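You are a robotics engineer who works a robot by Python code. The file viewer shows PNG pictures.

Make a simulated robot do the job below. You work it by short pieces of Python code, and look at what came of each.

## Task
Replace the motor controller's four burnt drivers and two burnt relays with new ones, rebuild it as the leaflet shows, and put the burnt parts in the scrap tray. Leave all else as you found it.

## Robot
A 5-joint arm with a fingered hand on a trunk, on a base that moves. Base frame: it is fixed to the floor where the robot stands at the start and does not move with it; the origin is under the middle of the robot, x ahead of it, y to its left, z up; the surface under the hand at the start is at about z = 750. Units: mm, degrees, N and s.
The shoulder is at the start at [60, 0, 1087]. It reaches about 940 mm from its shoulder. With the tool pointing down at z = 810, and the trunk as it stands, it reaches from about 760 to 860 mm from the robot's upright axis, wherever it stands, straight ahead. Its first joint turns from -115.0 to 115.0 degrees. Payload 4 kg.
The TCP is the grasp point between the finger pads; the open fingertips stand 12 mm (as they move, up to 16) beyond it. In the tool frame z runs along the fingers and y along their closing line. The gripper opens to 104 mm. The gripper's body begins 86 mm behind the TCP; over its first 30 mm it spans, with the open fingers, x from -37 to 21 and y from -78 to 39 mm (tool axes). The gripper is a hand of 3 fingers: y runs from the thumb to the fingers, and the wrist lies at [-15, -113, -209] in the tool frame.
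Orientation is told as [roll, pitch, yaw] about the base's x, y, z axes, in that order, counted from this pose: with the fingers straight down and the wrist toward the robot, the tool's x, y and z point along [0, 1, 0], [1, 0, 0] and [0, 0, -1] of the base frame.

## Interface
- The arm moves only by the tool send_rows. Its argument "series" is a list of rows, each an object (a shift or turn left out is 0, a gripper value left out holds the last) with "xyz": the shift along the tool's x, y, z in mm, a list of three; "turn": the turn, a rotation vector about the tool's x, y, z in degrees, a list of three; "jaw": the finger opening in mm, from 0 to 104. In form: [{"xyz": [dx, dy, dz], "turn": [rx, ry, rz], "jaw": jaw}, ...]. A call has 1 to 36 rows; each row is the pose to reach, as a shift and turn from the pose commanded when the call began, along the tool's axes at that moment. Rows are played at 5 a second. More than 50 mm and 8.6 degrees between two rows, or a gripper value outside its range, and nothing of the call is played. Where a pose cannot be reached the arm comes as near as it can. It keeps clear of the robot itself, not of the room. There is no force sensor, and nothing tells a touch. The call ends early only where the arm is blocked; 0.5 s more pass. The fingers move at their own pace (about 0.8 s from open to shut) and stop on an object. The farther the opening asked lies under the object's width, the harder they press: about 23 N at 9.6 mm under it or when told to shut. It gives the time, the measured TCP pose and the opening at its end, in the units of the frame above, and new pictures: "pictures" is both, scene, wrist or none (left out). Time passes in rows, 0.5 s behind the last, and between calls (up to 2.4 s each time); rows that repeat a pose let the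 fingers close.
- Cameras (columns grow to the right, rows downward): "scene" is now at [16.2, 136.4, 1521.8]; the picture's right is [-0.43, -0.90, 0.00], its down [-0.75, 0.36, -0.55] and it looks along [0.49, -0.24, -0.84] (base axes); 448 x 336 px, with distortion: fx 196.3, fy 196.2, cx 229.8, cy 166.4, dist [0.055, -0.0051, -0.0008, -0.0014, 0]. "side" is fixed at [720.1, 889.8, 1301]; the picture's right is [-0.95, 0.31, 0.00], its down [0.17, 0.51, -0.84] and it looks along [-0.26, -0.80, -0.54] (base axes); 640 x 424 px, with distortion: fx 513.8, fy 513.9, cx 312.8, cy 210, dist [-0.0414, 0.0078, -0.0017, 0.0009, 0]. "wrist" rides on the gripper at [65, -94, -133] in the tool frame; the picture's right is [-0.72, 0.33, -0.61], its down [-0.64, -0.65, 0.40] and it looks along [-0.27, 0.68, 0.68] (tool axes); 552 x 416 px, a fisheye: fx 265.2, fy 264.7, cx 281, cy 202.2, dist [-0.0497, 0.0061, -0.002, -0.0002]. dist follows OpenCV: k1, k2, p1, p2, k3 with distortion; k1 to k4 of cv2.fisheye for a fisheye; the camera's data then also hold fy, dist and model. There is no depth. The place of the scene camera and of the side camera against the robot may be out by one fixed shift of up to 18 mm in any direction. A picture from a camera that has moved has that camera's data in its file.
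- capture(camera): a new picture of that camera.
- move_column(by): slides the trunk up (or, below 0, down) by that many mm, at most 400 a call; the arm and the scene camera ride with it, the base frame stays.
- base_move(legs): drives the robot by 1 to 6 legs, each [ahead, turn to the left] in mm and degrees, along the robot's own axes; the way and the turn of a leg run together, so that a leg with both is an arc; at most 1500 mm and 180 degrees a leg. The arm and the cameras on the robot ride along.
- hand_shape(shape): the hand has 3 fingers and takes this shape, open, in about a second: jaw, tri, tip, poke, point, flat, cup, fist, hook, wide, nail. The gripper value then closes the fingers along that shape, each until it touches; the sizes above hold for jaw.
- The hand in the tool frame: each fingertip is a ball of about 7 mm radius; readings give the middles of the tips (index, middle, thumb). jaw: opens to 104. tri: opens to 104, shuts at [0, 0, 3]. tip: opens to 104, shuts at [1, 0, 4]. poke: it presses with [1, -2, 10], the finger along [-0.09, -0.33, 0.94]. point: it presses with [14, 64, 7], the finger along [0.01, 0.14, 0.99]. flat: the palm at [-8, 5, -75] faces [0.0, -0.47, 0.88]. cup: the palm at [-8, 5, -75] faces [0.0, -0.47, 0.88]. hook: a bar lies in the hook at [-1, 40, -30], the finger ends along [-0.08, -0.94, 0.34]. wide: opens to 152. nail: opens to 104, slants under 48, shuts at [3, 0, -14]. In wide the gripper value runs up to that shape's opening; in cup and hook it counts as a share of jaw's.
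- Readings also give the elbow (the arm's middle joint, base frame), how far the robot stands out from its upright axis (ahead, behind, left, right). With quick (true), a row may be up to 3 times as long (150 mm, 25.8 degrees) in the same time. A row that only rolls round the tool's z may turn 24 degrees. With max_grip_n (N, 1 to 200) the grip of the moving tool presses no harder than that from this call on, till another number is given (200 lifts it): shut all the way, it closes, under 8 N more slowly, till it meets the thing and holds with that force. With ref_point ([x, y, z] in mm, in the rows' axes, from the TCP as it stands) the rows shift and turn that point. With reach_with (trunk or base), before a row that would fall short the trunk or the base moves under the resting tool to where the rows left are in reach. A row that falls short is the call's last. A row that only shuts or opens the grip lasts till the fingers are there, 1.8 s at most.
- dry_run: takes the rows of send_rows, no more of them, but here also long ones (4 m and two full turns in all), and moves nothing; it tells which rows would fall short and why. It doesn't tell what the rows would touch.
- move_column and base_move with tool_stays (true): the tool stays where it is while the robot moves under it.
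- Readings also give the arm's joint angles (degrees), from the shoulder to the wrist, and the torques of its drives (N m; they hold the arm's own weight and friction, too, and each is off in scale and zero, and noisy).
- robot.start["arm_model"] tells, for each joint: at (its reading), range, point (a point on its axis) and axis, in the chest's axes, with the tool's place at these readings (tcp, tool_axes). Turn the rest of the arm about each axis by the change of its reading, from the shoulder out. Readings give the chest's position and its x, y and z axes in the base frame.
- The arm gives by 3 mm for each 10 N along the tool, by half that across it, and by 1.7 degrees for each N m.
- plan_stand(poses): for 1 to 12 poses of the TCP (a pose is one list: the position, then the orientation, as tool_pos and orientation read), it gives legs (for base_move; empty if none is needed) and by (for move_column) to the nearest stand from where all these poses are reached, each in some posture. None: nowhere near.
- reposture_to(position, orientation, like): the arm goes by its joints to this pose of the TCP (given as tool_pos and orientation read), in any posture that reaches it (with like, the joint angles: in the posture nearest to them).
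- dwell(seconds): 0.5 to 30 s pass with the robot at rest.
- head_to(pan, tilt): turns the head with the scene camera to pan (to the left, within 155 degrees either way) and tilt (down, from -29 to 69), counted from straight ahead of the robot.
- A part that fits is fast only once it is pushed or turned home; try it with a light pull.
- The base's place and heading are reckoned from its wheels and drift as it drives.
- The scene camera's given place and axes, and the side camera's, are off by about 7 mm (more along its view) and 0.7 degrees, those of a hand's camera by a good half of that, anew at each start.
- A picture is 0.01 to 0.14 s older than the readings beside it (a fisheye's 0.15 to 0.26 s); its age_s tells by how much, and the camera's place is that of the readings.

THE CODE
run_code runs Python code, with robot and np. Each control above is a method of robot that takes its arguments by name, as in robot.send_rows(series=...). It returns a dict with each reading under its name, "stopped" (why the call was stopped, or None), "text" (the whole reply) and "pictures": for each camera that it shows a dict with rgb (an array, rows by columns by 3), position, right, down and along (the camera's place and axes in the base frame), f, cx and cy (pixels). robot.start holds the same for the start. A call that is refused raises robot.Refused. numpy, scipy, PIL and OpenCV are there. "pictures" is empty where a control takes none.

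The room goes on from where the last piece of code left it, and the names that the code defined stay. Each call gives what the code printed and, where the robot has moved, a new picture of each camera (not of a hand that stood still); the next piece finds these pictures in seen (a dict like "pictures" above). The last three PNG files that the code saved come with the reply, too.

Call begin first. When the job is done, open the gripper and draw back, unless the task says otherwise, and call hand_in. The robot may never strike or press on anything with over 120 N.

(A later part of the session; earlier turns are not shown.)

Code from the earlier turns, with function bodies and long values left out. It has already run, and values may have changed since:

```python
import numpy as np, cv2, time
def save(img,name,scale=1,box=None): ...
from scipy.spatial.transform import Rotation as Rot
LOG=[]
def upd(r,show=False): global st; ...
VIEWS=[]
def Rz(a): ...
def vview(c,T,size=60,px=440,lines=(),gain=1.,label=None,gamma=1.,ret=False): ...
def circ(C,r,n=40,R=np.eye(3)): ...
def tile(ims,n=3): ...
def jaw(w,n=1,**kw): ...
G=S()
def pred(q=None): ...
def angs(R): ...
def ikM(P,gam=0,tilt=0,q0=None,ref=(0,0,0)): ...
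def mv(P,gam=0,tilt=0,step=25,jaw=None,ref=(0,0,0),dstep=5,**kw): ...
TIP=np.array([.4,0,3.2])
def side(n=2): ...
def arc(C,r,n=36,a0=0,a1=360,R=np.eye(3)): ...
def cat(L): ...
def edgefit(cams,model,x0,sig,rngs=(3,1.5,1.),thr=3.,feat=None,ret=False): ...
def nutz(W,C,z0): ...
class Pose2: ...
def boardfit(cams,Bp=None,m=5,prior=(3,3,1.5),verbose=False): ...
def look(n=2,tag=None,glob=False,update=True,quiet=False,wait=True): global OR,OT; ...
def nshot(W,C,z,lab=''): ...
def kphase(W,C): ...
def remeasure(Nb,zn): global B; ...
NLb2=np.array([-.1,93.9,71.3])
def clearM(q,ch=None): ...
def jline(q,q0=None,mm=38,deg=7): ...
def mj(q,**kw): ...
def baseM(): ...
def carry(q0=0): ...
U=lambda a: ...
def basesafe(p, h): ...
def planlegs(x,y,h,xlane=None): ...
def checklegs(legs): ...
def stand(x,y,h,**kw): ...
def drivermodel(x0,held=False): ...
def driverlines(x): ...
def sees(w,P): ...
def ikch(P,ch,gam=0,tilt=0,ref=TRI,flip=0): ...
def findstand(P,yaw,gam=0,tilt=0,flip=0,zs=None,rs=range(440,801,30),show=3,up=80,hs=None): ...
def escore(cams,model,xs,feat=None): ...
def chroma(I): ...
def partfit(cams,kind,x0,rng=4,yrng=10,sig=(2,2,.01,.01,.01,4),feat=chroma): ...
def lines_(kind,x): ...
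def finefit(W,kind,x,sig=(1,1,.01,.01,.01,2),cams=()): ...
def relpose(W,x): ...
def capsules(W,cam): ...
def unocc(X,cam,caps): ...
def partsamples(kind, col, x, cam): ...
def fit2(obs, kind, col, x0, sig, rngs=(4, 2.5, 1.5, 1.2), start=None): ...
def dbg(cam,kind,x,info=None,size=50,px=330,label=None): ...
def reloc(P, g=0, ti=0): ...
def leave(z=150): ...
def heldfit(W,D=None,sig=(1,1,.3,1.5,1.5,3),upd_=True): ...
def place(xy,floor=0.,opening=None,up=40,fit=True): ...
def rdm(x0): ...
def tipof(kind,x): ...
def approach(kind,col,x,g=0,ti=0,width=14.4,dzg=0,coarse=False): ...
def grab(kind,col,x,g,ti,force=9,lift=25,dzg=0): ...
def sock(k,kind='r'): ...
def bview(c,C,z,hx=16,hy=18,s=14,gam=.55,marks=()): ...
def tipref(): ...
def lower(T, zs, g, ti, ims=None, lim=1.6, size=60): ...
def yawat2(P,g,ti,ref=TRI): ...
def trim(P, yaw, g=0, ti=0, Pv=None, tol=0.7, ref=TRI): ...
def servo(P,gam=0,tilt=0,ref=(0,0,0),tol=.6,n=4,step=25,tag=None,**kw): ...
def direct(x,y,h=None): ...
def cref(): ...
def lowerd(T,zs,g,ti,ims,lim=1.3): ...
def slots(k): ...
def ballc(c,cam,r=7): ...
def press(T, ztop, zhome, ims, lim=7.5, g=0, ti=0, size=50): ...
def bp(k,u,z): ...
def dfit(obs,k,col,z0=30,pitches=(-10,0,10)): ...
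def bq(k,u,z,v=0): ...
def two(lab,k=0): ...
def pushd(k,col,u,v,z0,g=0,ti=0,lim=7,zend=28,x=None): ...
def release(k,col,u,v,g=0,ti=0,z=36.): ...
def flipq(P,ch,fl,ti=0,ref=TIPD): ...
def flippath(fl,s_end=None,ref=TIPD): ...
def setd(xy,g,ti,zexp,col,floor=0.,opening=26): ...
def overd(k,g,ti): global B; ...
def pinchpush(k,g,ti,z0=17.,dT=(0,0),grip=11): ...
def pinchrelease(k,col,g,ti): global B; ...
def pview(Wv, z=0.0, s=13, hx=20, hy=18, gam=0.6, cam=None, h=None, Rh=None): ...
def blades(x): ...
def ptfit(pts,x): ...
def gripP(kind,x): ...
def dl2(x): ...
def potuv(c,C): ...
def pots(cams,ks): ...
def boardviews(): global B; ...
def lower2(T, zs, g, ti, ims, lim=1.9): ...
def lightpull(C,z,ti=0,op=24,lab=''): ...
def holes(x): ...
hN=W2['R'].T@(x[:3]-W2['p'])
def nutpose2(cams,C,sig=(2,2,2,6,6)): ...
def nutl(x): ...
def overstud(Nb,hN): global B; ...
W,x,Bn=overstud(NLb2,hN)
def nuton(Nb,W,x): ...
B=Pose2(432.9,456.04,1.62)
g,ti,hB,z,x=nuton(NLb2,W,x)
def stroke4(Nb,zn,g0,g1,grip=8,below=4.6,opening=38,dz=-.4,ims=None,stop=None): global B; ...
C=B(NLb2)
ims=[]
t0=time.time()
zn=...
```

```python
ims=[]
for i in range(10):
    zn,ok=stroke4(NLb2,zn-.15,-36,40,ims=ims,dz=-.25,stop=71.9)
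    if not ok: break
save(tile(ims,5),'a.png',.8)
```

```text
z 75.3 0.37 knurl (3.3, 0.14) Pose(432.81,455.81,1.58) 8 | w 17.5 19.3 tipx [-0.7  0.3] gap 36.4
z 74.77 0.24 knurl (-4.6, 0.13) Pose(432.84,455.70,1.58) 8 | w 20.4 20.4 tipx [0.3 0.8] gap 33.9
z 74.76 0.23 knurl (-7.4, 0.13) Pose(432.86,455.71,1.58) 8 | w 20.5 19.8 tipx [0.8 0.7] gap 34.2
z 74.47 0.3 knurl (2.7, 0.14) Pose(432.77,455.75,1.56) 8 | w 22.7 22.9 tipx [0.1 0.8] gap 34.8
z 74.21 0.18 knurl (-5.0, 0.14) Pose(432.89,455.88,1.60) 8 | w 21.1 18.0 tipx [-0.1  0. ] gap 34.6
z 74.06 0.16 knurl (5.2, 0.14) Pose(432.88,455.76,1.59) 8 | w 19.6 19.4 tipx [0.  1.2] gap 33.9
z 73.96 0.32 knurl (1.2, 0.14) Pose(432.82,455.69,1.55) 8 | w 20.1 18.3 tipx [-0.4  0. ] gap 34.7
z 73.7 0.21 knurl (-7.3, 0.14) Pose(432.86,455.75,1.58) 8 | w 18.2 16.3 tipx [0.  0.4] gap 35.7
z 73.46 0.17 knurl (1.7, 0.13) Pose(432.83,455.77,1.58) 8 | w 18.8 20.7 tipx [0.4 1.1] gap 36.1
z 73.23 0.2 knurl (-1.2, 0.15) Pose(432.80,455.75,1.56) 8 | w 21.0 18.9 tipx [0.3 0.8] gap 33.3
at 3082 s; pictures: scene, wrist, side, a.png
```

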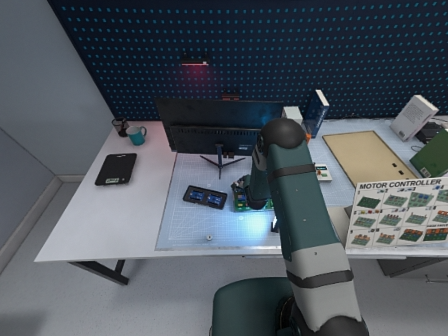

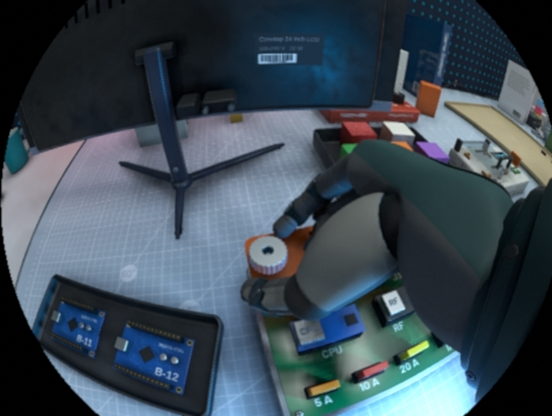

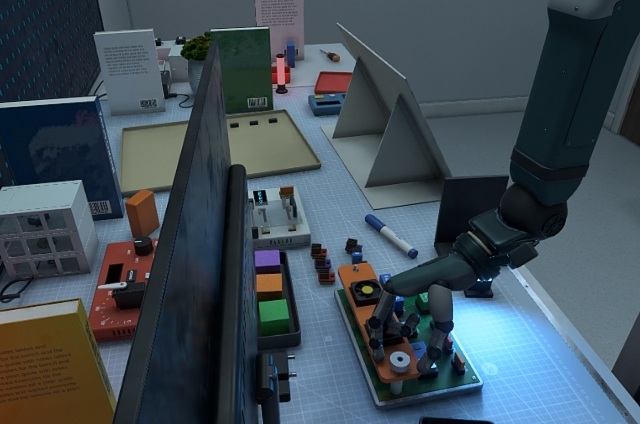

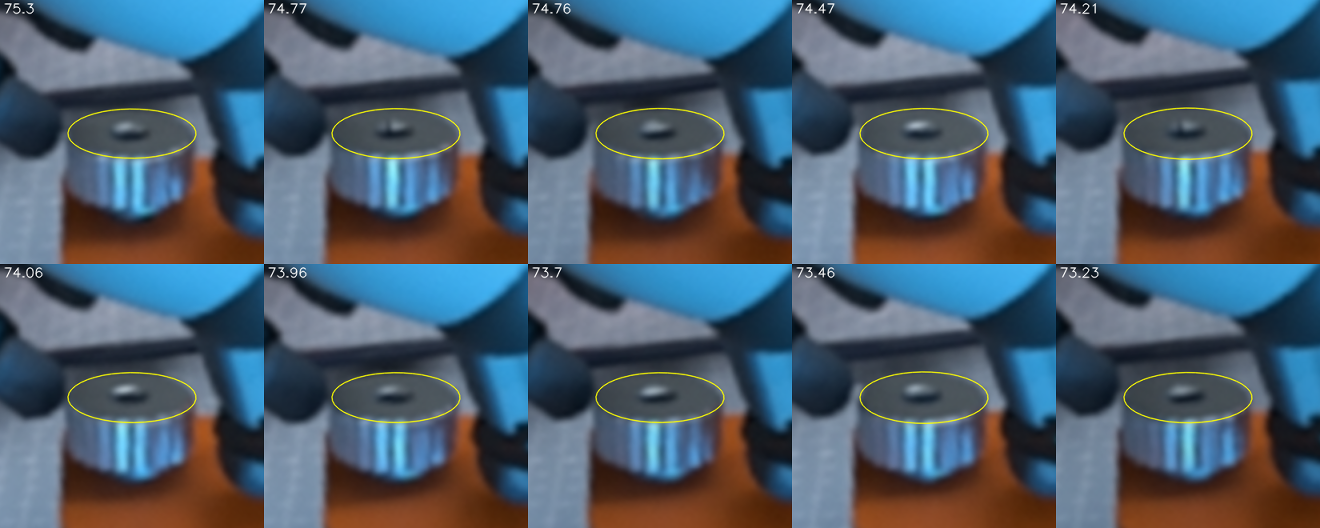

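```python
ims=[]
for i in range(9):
    zn,ok=stroke4(NLb2,zn-.2,-36,40,ims=ims,dz=-.25,stop=71.85)
    if not ok: break
save(tile(ims,5),'a.png',.8)
```

```text
z 73.09 0.25 knurl (5.8, 0.14) Pose(432.85,455.72,1.57) 8 | w 18.1 20.2 tipx [0.4 0.2] gap 34.7
z 72.96 0.26 knurl (2.7, 0.14) Pose(432.82,455.71,1.56) 8 | w 21.9 21.5 tipx [-0.3 -0.3] gap 35.0
z 72.66 0.26 knurl (-7.2, 0.14) Pose(432.85,455.64,1.55) 8 | w 21.7 21.6 tipx [-0.1  0.2] gap 36.5
z 72.62 0.4 knurl (-6.3, 0.15) Pose(432.82,455.67,1.57) 8 | w 22.7 21.6 tipx [-0.3  1.2] gap 34.5
z 72.44 0.28 knurl (5.3, 0.14) Pose(432.81,455.69,1.54) 8 | w 24.2 21.8 tipx [0.  0.4] gap 33.4
z 72.12 0.2 knurl (7.1, 0.14) Pose(432.80,455.62,1.54) 8 | w 20.5 22.8 tipx [0.3 2.4] gap 34.8
z 72.07 0.23 knurl (-6.1, 0.15) Pose(432.78,455.74,1.56) 8 | w 18.6 16.8 tipx [-0.1 -0.2] gap 34.3
z 72.01 0.29 knurl (5.9, 0.15) Pose(432.79,455.74,1.54) 8 | w 21.4 21.9 tipx [ 0.  -0.3] gap 34.1
z 71.96 0.3 knurl (4.8, 0.15) Pose(432.71,455.71,1.52) 8 | w 24.8 21.6 tipx [0.  0.2] gap 35.6
at 3202 s; pictures: scene, wrist, side, a.png
```

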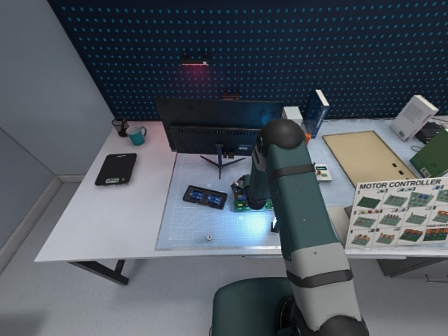

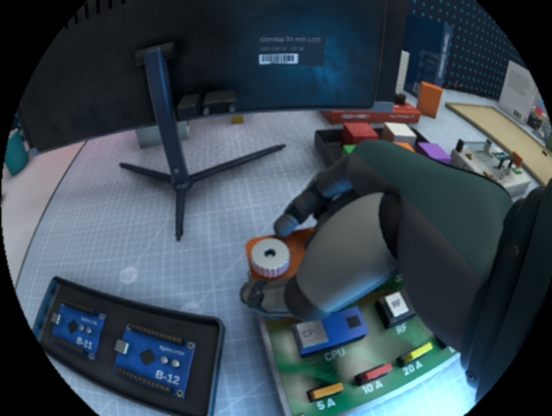

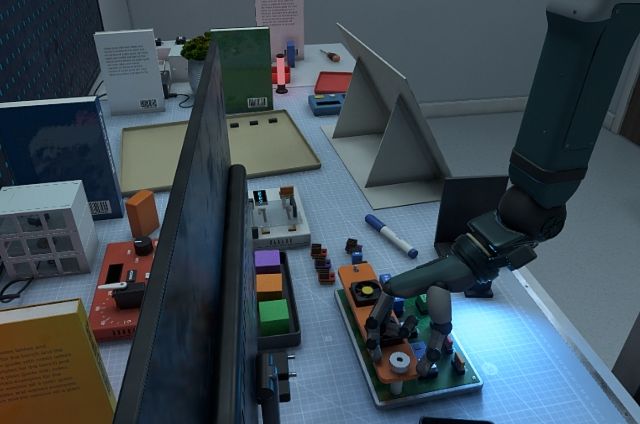

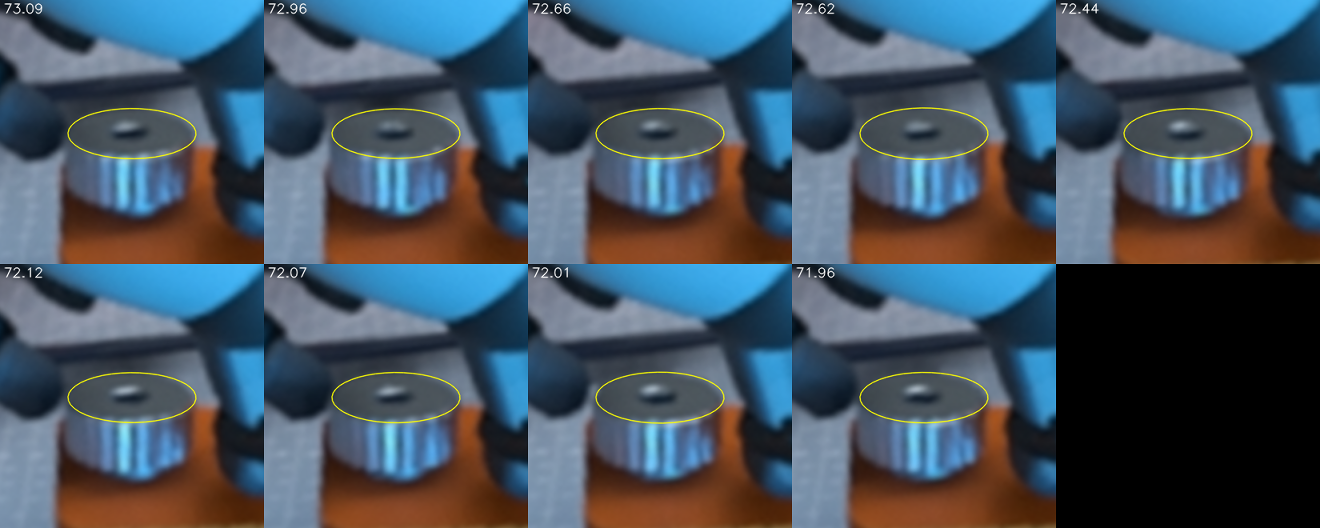

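```python
C=B(NLb2); mv([*C[:2],85],20,ref=TIP); N=remeasure(NLb2,71.8); C=B(NLb2)
mv([*C[:2],67.3],-12,ref=TIP,step=8); W=servo(np.array([*C[:2],67.3]),-12,ref=TIP,tol=.6,n=3); Cn=np.r_[C[:2],N[2]]
print('open',kphase(W,Cn)); jaw(0,max_grip_n=8); ims=[]
for gg in (-12,-9,-6,-3,0,3,6,9,12):
    mv([*C[:2],67.1],gg,ref=TIP,dstep=5); W=look(update=False,quiet=True,n=2); t=np.array(st['fingertips']); print(gg,'yaw %.1f'%angs(W['R'])[0],kphase(W,Cn),t[0],t[2],W['err'],*boardfit(W['M']))
    if np.linalg.norm(t[0]-t[2])<29: break
jaw(38); W=look(update=False,quiet=True,n=2); print('open',kphase(W,Cn)); D=side(6)
save(tile([vview(c,[*C[:2],64],45,500,gamma=.75) for c in (W['M'],D)],2),'a.png')
```

```text
Pose(432.84,456.15,1.62) {'n': 27, 'med': 0.14} nut [430.07 549.99  71.66] 0.2 [-0.13 93.88 71.66]
#1008 servo [430.09 550.01  67.3 ] e [ 0.04 -0.31  0.37] ang [ 28.25 -12.18  -0.08] it 3 w 40.0 n 833 0.98
open (-1.7, 0.01)
-12 yaw 28.3 (-0.5, 0.01) [ 0.6 16.8  3.8] [ -0.2 -16.4   2.9] [-0.11  0.06  0.26] Pose(432.83,455.94,1.53) {'n': 10, 'med': 0.07}
-9 yaw 24.1 (-1.7, 0.03) [ 0.6 16.8  3.8] [ -0.9 -17.3   3.1] [-0.04  0.28  0.18] Pose(432.76,455.96,1.53) {'n': 10, 'med': 0.07}
-6 yaw 20.0 (-2.6, 0.03) [ 0.6 16.8  3.8] [ -0.9 -17.3   3.1] [-0.02  0.24  0.23] Pose(432.77,456.02,1.56) {'n': 10, 'med': 0.09}
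-3 yaw 15.7 (-4.2, 0.04) [ 0.6 16.8  3.8] [ -0.9 -17.3   3.1] [ 0.16 -0.68  0.13] Pose(432.75,455.98,1.53) {'n': 10, 'med': 0.09}
0 yaw 11.4 (-4.6, 0.03) [ 0.6 16.8  3.8] [ -0.9 -17.3   3.1] [ 0.04 -1.33 -0.03] Pose(432.81,456.04,1.56) {'n': 10, 'med': 0.09}
3 yaw 6.8 (-5.0, 0.05) [ 0.  18.2  4.2] [  1.7 -17.    2.8] [-0.64 -1.3  -0.07] Pose(432.78,456.06,1.56) {'n': 11, 'med': 0.09}
6 yaw 2.9 (-6.8, 0.03) [-0.2 17.2  3.8] [  0.9 -16.7   3.4] [-0.63 -0.79 -0.25] Pose(432.79,456.10,1.61) {'n': 11, 'med': 0.09}
9 yaw -1.4 (-6.3, 0.02) [ 0.7 16.7  3.3] [ -0.2 -17.4   3.1] [-0.48 -0.75 -0.47] Pose(432.82,456.16,1.64) {'n': 11, 'med': 0.09}
12 yaw -5.3 (-0.8, 0.01) [ 0.7 18.5  3.6] [ -0.8 -15.5   3.3] [-0.82 -0.55 -0.2 ] Pose(432.76,456.27,1.64) {'n': 12, 'med': 0.11}
open (1.8, 0.09)
at 3230 s; pictures: scene, wrist, side, a.png
```

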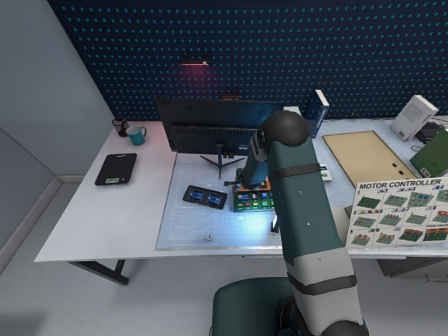

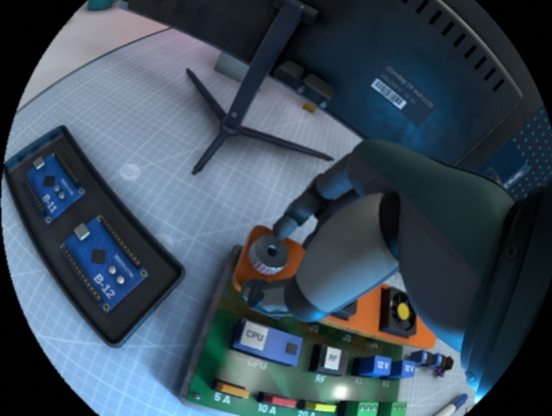

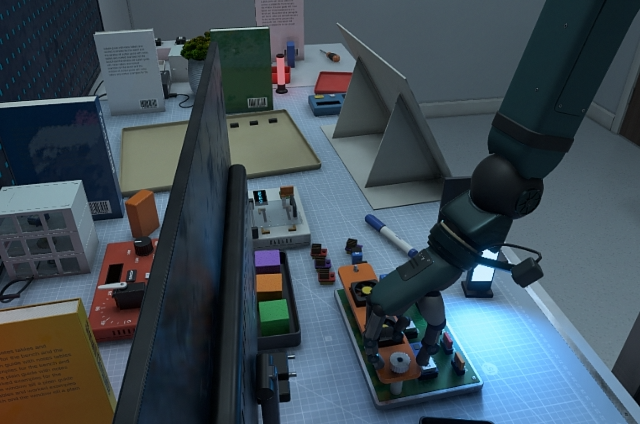

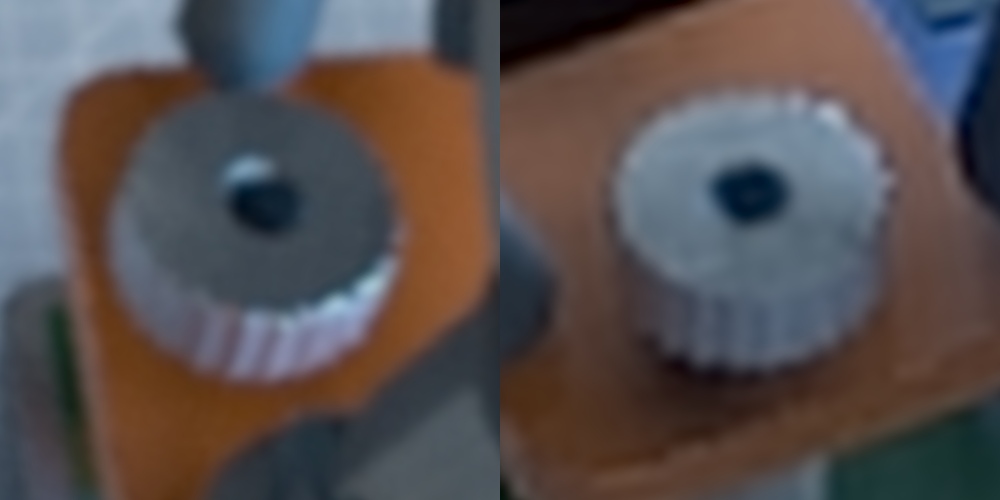

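```python
rows=[]
for i,w in (VIEWS.items() if isinstance(VIEWS,dict) else enumerate(VIEWS)):
    if not isinstance(w,dict) or 'M' not in w or 'p' not in w: continue
    d=np.linalg.norm((w['p']-[430,550,70])[:2])
    if d<12 and w['p'][2]<80 and (i<330 or i>990):
        a=angs(w['R'])
        if a[1]<-25:
            Bw,bi=boardfit(w['M'],m=7); z,m=nutz(w,Bw(NLb2),72); rows.append((i,round(a[1]),z,m,round(w['st']['gripper_width']),w['st']['shape'],w['st']['time'],Bw))
for r in rows: print(r)
```

```text
(176, -36, 71.94, 0.29, 20, 'tip', 614.8, Pose(435.75,453.50,-0.17))
(180, -36, 71.75, 0.19, 37, 'tip', 632.9, Pose(435.73,453.49,-0.19))
(183, -36, 71.98, 0.35, 38, 'tip', 647.2, Pose(435.64,453.45,-0.19))
(185, -36, 71.74, 0.26, 37, 'tip', 659.9, Pose(435.65,453.71,-0.18))
(187, -36, 71.73, 0.4, 37, 'tip', 672.7, Pose(435.70,453.45,-0.16))
(189, -36, 71.79, 0.22, 39, 'tip', 685.6, Pose(435.69,453.55,-0.16))
(191, -35, 71.52, 0.51, 39, 'tip', 698.5, Pose(435.62,453.52,-0.18))
(193, -35, 71.88, 0.35, 39, 'tip', 711.1, Pose(435.65,453.64,-0.18))
(195, -36, 72.01, 0.31, 37, 'tip', 724.0, Pose(435.66,453.65,-0.19))
(198, -36, 71.84, 0.2, 40, 'tip', 737.8, Pose(435.59,453.49,-0.19))
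(201, -36, 71.69, 0.4, 40, 'tip', 752.1, Pose(435.70,453.48,-0.13))
(211, -36, 71.57, 0.25, 40, 'tip', 775.8, Pose(435.61,453.64,-0.15))
(214, -36, 71.86, 0.25, 40, 'tip', 791.7, Pose(435.76,453.58,-0.13))
(216, -36, 71.88, 0.35, 39, 'tip', 805.4, Pose(435.63,453.60,-0.17))
(218, -36, 71.9, 0.4, 39, 'tip', 817.8, Pose(435.61,453.54,-0.15))
(221, -36, 72.03, 0.2, 38, 'tip', 832.1, Pose(435.58,453.68,-0.15))
(228, -36, 71.83, 0.35, 37, 'tip', 854.2, Pose(432.89,455.63,1.53))
(246, -36, 71.9, 0.39, 39, 'tip', 902.6, Pose(432.94,455.83,1.51))
(248, -36, 71.91, 0.33, 39, 'tip', 916.0, Pose(432.91,455.82,1.51))
(250, -36, 72.17, 0.4, 38, 'tip', 929.1, Pose(432.89,455.71,1.49))
(252, -36, 72.27, 0.31, 40, 'tip', 942.2, Pose(432.90,455.75,1.52))
(255, -36, 72.56, 0.35, 37, 'tip', 956.0, Pose(432.88,455.63,1.51))
(257, -36, 72.84, 0.42, 40, 'tip', 969.4, Pose(432.91,455.72,1.51))
(259, -36, 73.06, 0.16, 39, 'tip', 982.9, Pose(432.95,455.66,1.53))
(261, -36, 73.16, 0.2, 40, 'tip', 996.6, Pose(432.98,455.77,1.55))
(265, -36, 73.31, 0.2, 38, 'tip', 1012.0, Pose(432.89,455.87,1.52))
(268, -36, 73.61, 0.31, 37, 'tip', 1026.6, Pose(432.88,455.76,1.51))
(271, -36, 73.79, 0.24, 39, 'tip', 1040.8, Pose(432.86,455.78,1.52))
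(273, -36, 73.87, 0.42, 39, 'tip', 1054.1, Pose(432.85,455.72,1.54))
(275, -36, 74.09, 0.3, 38, 'tip', 1067.3, Pose(432.90,455.81,1.55))
(278, -36, 74.32, 0.35, 40, 'tip', 1081.7, Pose(432.91,455.75,1.54))
(280, -36, 73.89, 0.55, 39, 'tip', 1094.7, Pose(432.88,455.79,1.54))
(282, -36, 70.31, 0.43, 40, 'tip', 1108.2, Pose(432.77,455.77,1.50))
(284, -36, 71.05, 0.48, 39, 'tip', 1121.4, Pose(432.85,455.77,1.53))
(287, -36, 70.47, 0.28, 40, 'tip', 1135.7, Pose(432.83,455.80,1.57))
(289, -36, 70.62, 0.38, 39, 'tip', 1149.1, Pose(432.84,455.82,1.55))
(291, -36, 70.8, 0.29, 18, 'tip', 1161.5, Pose(432.86,455.80,1.55))
(292, -36, 71.0, 0.25, 39, 'tip', 1163.3, Pose(432.94,455.75,1.58))
(294, -36, 71.61, 0.32, 18, 'tip', 1175.4, Pose(432.80,455.81,1.52))
(991, -36, 73.21, 0.24, 37, 'tip', 3074.3, Pose(432.80,455.75,1.56))
(992, -36, 73.04, 0.33, 37, 'tip', 3087.0, Pose(432.85,455.72,1.57))
(993, -36, 72.99, 0.28, 38, 'tip', 3099.7, Pose(432.85,455.74,1.59))
(994, -36, 72.95, 0.25, 38, 'tip', 3100.7, Pose(432.82,455.71,1.56))
(995, -36, 72.67, 0.3, 40, 'tip', 3113.8, Pose(432.86,455.64,1.55))
(996, -36, 72.62, 0.35, 38, 'tip', 3126.9, Pose(432.82,455.68,1.57))
(997, -36, 72.43, 0.29, 40, 'tip', 3139.8, Pose(432.81,455.69,1.54))
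(998, -36, 72.23, 0.15, 39, 'tip', 3152.4, Pose(432.90,455.78,1.60))
(999, -36, 72.12, 0.18, 39, 'tip', 3153.3, Pose(432.80,455.63,1.54))
(1000, -36, 72.07, 0.24, 37, 'tip', 3166.2, Pose(432.78,455.74,1.56))
(1001, -36, 72.0, 0.28, 39, 'tip', 3179.3, Pose(432.79,455.74,1.54))
(1002, -36, 72.07, 0.21, 40, 'tip', 3192.5, Pose(432.78,455.71,1.56))
(1003, -36, 71.96, 0.3, 40, 'tip', 3193.4, Pose(432.71,455.71,1.52))
at 3230 s; pictures: none, as the robot has not moved
```

```python
import inspect
import types
names=[k for k,v in globals().items() if isinstance(v,types.FunctionType)]
C=B(NLb2); print(B,C,st['gripper_width'])
mv([*C[:2],100],12,ref=TIP,step=10)
mv([*C[:2],100],-15,ref=TIP)
upd(robot.hand_shape(shape='tri')); jaw(40,max_grip_n=8); print(st['gripper_width'],st['fingertips'])
W=look(n=3); D=side(3)
save(tile([vview(W['M'],[*C[:2],72],90,450,gamma=.75),vview(D,[*C[:2],72],90,450,gamma=.75)],2),'a.png')
print([ (k,[round(x,1) for x in l['joint angles']],l['gripper_width'],l['fingertips']) for k,l in enumerate(LOG) if l.get('shape')=='tri' and 18<l['gripper_width']<27][:14])
```

```text
Pose(432.84,456.15,1.62) [430.09 550.01  71.3 ] 39.6
39.7 [[8.8, 26.9, 3.7], [-8.3, 27.2, 3.5], [0.3, -27.9, 3.5]]
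#1019 tool [429.2  548.4  102.74] ang [ 31.8  -15.05  -0.14] err [-0.66 -1.99 -0.45] w 39.8 | n 964 0.105 0.97 [-0.48  0.01 -0.09 -0.02 -0.02 -0.01]
[(50, [20.9, 37.4, 0.0, 120.1, 0.0, -14.4, -0.1], 25.1, [[7.9, 18.6, 3.6], [-9.3, 18.5, 4.0], [-0.3, -19.2, 3.7]]), (51, [20.9, 37.4, 0.0, 120.1, 0.0, -14.4, -0.1], 25.2, [[7.9, 18.6, 3.6], [-9.3, 18.5, 4.0], [0.7, -19.9, 2.9]]), (598, [-6.7, 51.6, 0.0, 112.1, 0.0, -21.4, 14.7], 20.1, [[9.1, 15.3, 3.9], [-8.7, 14.4, 5.0], [-1.3, -20.1, 3.1]]), (929, [11.1, 46.6, 0.0, 126.5, 0.0, -40.8, -12.0], 25.2, [[8.4, 20.6, 4.0], [-8.2, 19.5, 4.1], [0.6, -20.1, 2.7]]), (930, [11.1, 46.6, 0.0, 126.4, 0.0, -40.8, -12.0], 25.2, [[8.4, 20.6, 4.0], [-8.2, 19.5, 4.1], [0.6, -20.1, 2.7]]), (931, [11.0, 52.9, 0.0, 123.4, 0.0, -44.1, -11.9], 25.2, [[8.4, 20.6, 4.0], [-8.2, 19.5, 4.1], [0.6, -20.1, 2.7]]), (932, [11.0, 54.2, 0.0, 122.7, 0.0, -44.7, -11.9], 25.2, [[8.4, 20.6, 4.0], [-8.2, 19.5, 4.1], [0.6, -20.1, 2.7]]), (933, [11.0, 54.1, 0.0, 122.8, 0.0, -44.7, -11.9], 25.2, [[8.4, 20.6, 4.0], [-8.2, 19.5, 4.1], [0.6, -20.1, 2.7]]), (934, [11.1, 54.4, 0.0, 122.8, 0.0, -45.0, -12.0], 25.2, [[8.4, 20.6, 4.0], [-8.2, 19.5, 4.1], [0.6, -20.1, 2.7]]), (935, [11.1, 54.4, 0.0, 122.7, 0.0, -44.8, -12.0], 25.2, [[8.4, 20.6, 4.0], [-8.2, 19.5, 4.1], [0.6, -20.1, 2.7]]), (936, [11.2, 55.5, 0.0, 120.4, 0.0, -40.4, -9.8], 25.1, [[8.4, 20.6, 4.0], [-8.0, 19.2, 5.2], [0.6, -20.1, 2.7]]), (937, [11.2, 55.5, 0.0, 120.4, 0.0, -40.4, -9.8], 24.9, [[8.4, 20.6, 4.0], [-8.0, 19.2, 5.2], [0.6, -20.1, 2.7]]), (938, [11.2, 55.4, 0.0, 120.3, 0.0, -40.0, -10.0], 25.3, [[8.4, 20.6, 4.0], [-8.5, 19.2, 4.1], [0.6, -20.1, 2.7]]), (939, [11.2, 55.4, 0.0, 120.3, 0.0, -40.1, -10.0], 24.7, [[8.4, 20.6, 4.0], [-8.8, 20.9, 4.0], [0.6, -20.1, 2.7]])]
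at 3237 s; pictures: scene, wrist, side, a.png
```

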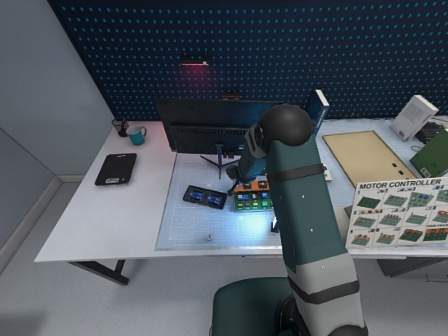

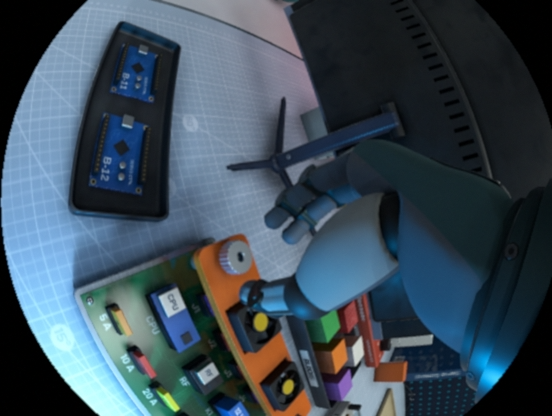

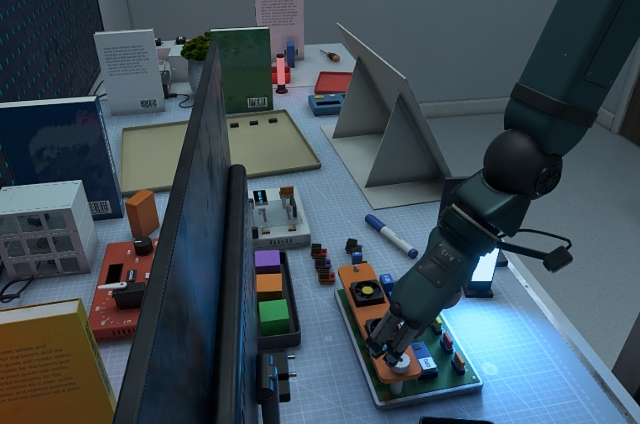

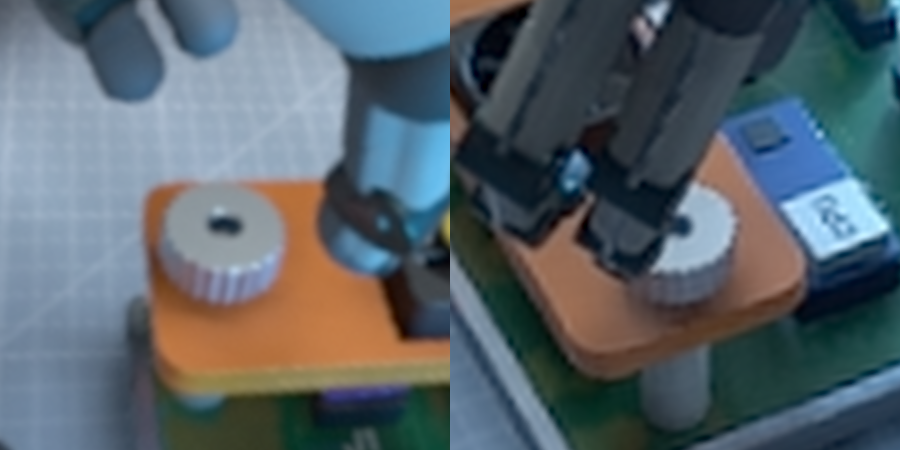

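```python
NT=np.array([0.,-2.2,3.7])
def kph(c,C): return kphase({'M':c},C)
def tighten(Nb,g0=-15,g1=9,n=6,grip=20,z=68.2,zt=71.7,tilt=0):
    global B
    C=B(Nb); mv([*C[:2],84],g0,tilt,ref=NT,step=8,jaw=40); W=look(quiet=True); Bn,bi=boardfit(W['M'])
    if bi['n']>=5: B=Bn
    C=B(Nb); Ct=np.r_[C[:2],zt]; D=side(3); print('before',kphase(W,Ct),kph(D,Ct),B)
    W=servo(np.array([*C[:2],z]),g0,tilt,ref=NT,step=5,tol=.6); print('open',kphase(W,Ct),kph(side(3),Ct))
    jaw(0,max_grip_n=6); jaw(0,max_grip_n=grip); ims=[]
    for g in np.linspace(g0,g1,n+1):
        mv([*C[:2],z],g,tilt,ref=NT,dstep=4); t=np.array(st['fingertips']); W=look(update=False,quiet=True,n=2); D=side(2); Bn,bi=boardfit(W['M'])
        print('g %.0f'%g,'yaw %.1f'%angs(W['R'])[0],'w',st['gripper_width'],t.round(1).tolist(),'e',(W['p']+W['R']@NT-[*C[:2],z]).round(1),kphase(W,Ct),kph(D,Ct),Bn,bi['n'])
        ims.append(np.vstack([vview(c,Ct,55,200,gamma=.75,label=round(g)) for c in (W['M'],D)]))
        if st['gripper_width']<15 or (bi['n']>=4 and (np.hypot(Bn.x-B.x,Bn.y-B.y)>1. or abs(Bn.a-B.a)>.6)): print('break'); break
    jaw(40,max_grip_n=8); save(np.hstack(ims),'a.png')
    mv([*C[:2],84],g,tilt,ref=NT,step=8); mv([*C[:2],84],g0,tilt,ref=NT); W=look(quiet=True); D=side(3); B,bi=boardfit(W['M']); Ct=np.r_[B(Nb)[:2],zt]; print('after',kphase(W,Ct),kph(D,Ct),B)
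tighten(NLb2)
```

```text
before (1.1, 0.11) (1.6, 0.01) Pose(432.79,455.89,1.53)
#1023 servo [430.18 549.75  68.2 ] e [-0.31  0.34 -0.01] ang [ 31.92 -14.89  -0.14] it 3 w 39.8 n 776 0.98
open (-4.7, 0.01) (-0.8, 0.02)
g -15 yaw 32.2 w 15.4 [[9.5, 11.5, 3.8], [-9.0, 11.3, 3.5], [0.1, -18.6, 2.8]] e [ 0.3 -0.   0.5] (1.2, 0.05) (-5.2, 0.02) Pose(432.77,455.96,1.54) 9
g -11 yaw 27.1 w 15.1 [[9.5, 10.9, 3.2], [-9.0, 11.3, 3.5], [-0.9, -19.9, 2.5]] e [0.2 0.6 0.4] (0.6, 0.04) (-5.4, 0.04) Pose(432.82,455.94,1.52) 10
g -7 yaw 21.6 w 15.2 [[9.5, 10.9, 3.2], [-8.4, 11.3, 3.7], [-2.2, -19.5, 3.0]] e [0.1 1.3 0.1] (-5.1, 0.02) (-6.4, 0.07) Pose(432.74,456.00,1.54) 10
g -3 yaw 16.0 w 14.3 [[8.8, 11.0, 3.8], [-10.2, 12.2, 3.6], [-1.3, -19.0, 3.2]] e [0.3 0.8 0.3] (0.7, 0.04) (6.5, 0.02) Pose(432.81,456.01,1.55) 10
break
after (-6.3, 0.11) (-6.0, 0.05) Pose(432.81,455.99,1.57)
at 3253 s; pictures: scene, wrist, side, a.png
```

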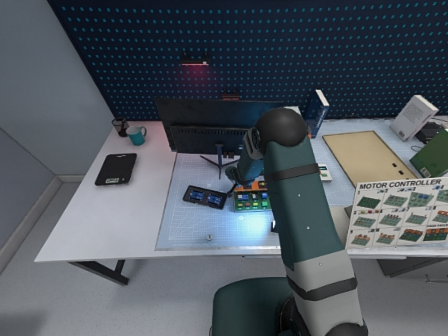

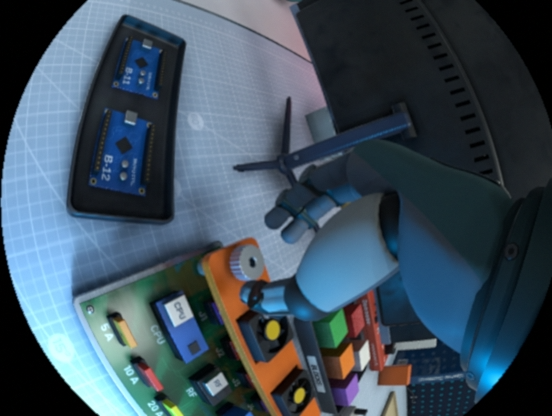

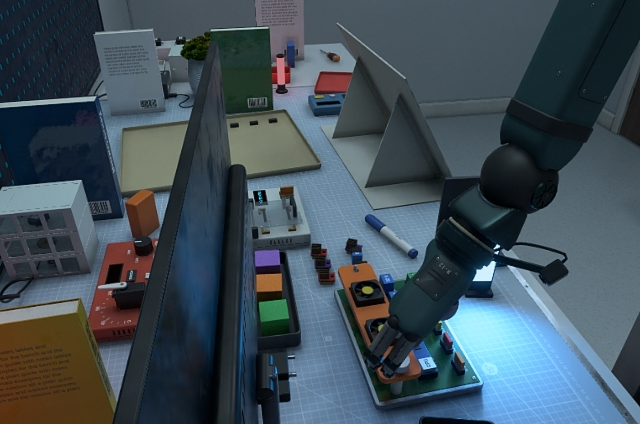

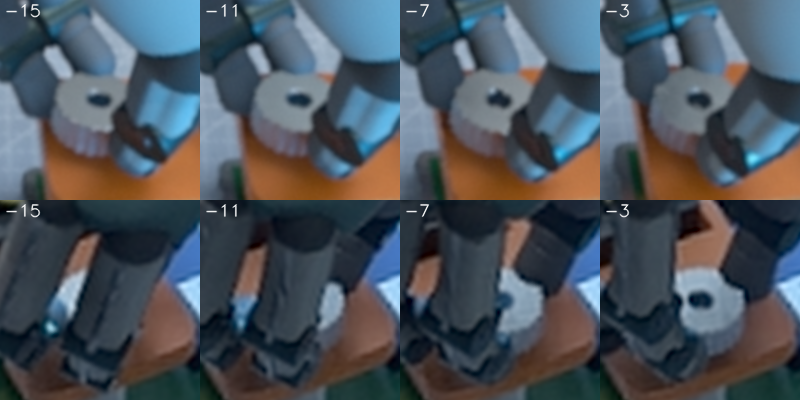

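```python
src=inspect.getsource(tighten).replace("st['gripper_width']<15","st['gripper_width']<wmin").replace("tilt=0):","tilt=0,wmin=11):")
exec(src)
tighten(NLb2,g0=-15,g1=9,n=6)
```

```text
before (-6.5, 0.11) (-3.3, 0.03) Pose(432.82,455.89,1.54)
#1030 servo [430.2  549.76  68.2 ] e [ 0.24 -0.26  0.45] ang [ 32.05 -15.02  -0.16] it 1 w 40.1 n 792 0.97
open (-6.9, 0.02) (-2.6, 0.02)
g -15 yaw 32.0 w 16.9 [[8.9, 13.2, 4.3], [-10.8, 12.4, 3.2], [0.1, -17.9, 3.1]] e [-0.1 -0.1  0.2] (-6.4, 0.03) (2.9, 0.03) Pose(432.80,455.97,1.56) 9
g -11 yaw 26.9 w 16.3 [[8.9, 13.2, 4.3], [-8.9, 13.4, 2.7], [-1.2, -19.2, 2.6]] e [-0.4  0.4  0.1] (-5.1, 0.02) (5.5, 0.01) Pose(432.79,455.96,1.51) 10
g -7 yaw 21.2 w 16.4 [[8.5, 11.9, 3.5], [-8.1, 13.0, 3.6], [-2.0, -19.9, 3.3]] e [-0.6  0.6  0.1] (-4.5, 0.0) (3.6, 0.08) Pose(432.73,455.98,1.53) 10
g -3 yaw 15.6 w 15.5 [[8.5, 11.9, 3.5], [-9.3, 12.2, 2.8], [-2.8, -17.5, 1.8]] e [-0.4  0.6 -0. ] (2.7, 0.01) (5.7, 0.03) Pose(432.83,456.01,1.55) 10
g 1 yaw 10.0 w 15.5 [[8.8, 11.8, 4.1], [-9.3, 12.2, 2.8], [-1.9, -17.9, 3.5]] e [-0.5  0.4  0.1] (-5.3, 0.05) (5.4, 0.06) Pose(432.76,456.02,1.56) 9
g 5 yaw 4.2 w 15.4 [[8.9, 13.1, 4.2], [-8.4, 13.4, 2.9], [-0.8, -17.8, 2.9]] e [-0.8  0.7  0.3] (4.0, 0.05) (1.3, 0.01) Pose(432.76,456.09,1.58) 11
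g 9 yaw -1.1 w 15.4 [[8.9, 13.1, 4.2], [-8.4, 13.4, 2.9], [0.7, -18.0, 1.5]] e [-0.6  0.5  0.3] (-0.5, 0.04) (-5.5, 0.03) Pose(432.77,456.14,1.60) 11
after (-7.2, 0.11) (-6.5, 0.05) Pose(432.81,455.94,1.57)
at 3272 s; pictures: scene, wrist, side, a.png
```

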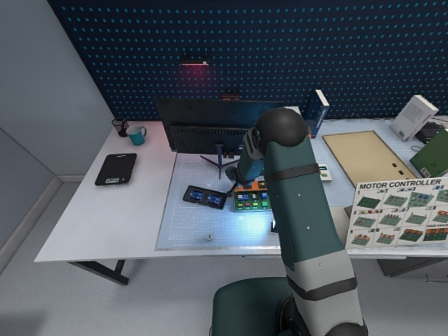

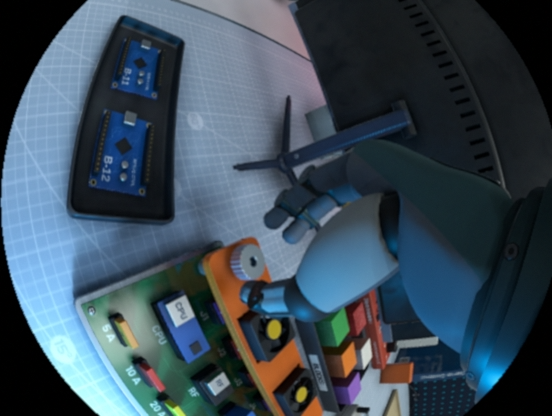

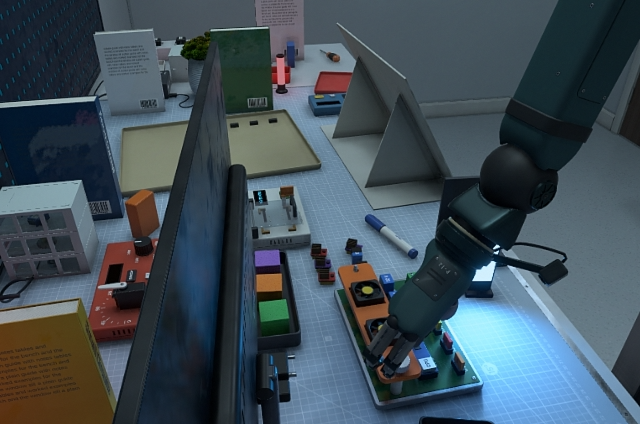

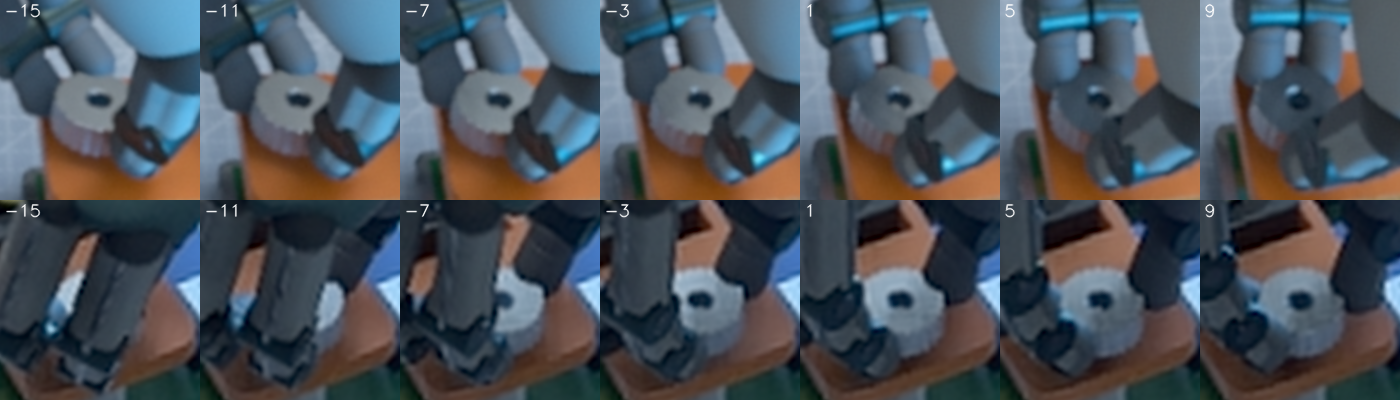

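```python
def tq(Nb,g0,g1,grip=20,z=68.2,zt=71.7,gv=-15):
    global B
    C=B(Nb); mv([*C[:2],84],g0,ref=NT,step=8,jaw=40)
    W=servo(np.array([*C[:2],z]),g0,0,ref=NT,step=5,tol=.7); y0=angs(W['R'])[0]
    jaw(0,max_grip_n=6); jaw(0,max_grip_n=grip); t0=np.array(st['fingertips'])
    mv([*C[:2],z],g1,0,ref=NT,dstep=3); t=np.array(st['fingertips']); w=st['gripper_width']; W=look(update=False,quiet=True,n=2); y1=angs(W['R'])[0]; Bm,bi=boardfit(W['M'])
    jaw(40,max_grip_n=8); mv([*C[:2],84],g1,0,ref=NT,step=8); mv([*C[:2],84],gv,0,ref=NT); W=look(quiet=True,n=3); D=side(3); Bn,bi=boardfit(W['M'])
    if bi['n']>=5: B=Bn
    Ct=np.r_[B(Nb)[:2],zt]
    print('yaw %.1f'%(y1-y0),'w',w,'tipx',t0[:,0],t[:,0],'loaded',Bm,'after',kphase(W,Ct),kph(D,Ct),B,nutz(W,Ct,zt)); return W
for g0,g1 in ((-10,6),(-8,4),(-12,8)):
    tq(NLb2,g0,g1)
```

```text
#1039 servo [430.15 549.8   68.2 ] e [-0.7   0.37 -0.57] ang [ 25.66 -10.08  -0.2 ] it 1 w 40.9 n 830 0.98
yaw -22.8 w 12.6 tipx [ 9.5 -8.4  0. ] [  9.9 -10.6  -1.7] loaded Pose(432.78,456.13,1.60) after (7.1, 0.11) (-2.6, 0.02) Pose(432.81,455.93,1.54) (71.56, 0.35)
#1042 servo [430.19 549.8   68.2 ] e [-0.51  0.13  0.  ] ang [22.62 -7.96  0.04] it 1 w 41.7 n 857 0.98
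yaw -17.0 w 14.7 tipx [ 9.2 -9.1 -0.6] [ 9.5 -9.9 -2. ] loaded Pose(432.76,456.09,1.58) after (7.0, 0.11) (-3.1, 0.03) Pose(432.79,455.96,1.57) (71.66, 0.38)
#1046 servo [430.12 549.83  68.2 ] e [ 0.31  0.24 -0.2 ] ang [ 27.81 -11.78   0.09] it 2 w 41.2 n 799 0.98
yaw -27.6 w 13.4 tipx [ 9.7 -9.3  0. ] [10.4 -9.8 -1.9] loaded Pose(432.79,456.11,1.60) after (4.6, 0.1) (-1.4, 0.04) Pose(432.82,455.87,1.54) (71.73, 0.4)
at 3310 s; pictures: scene, wrist, side
```

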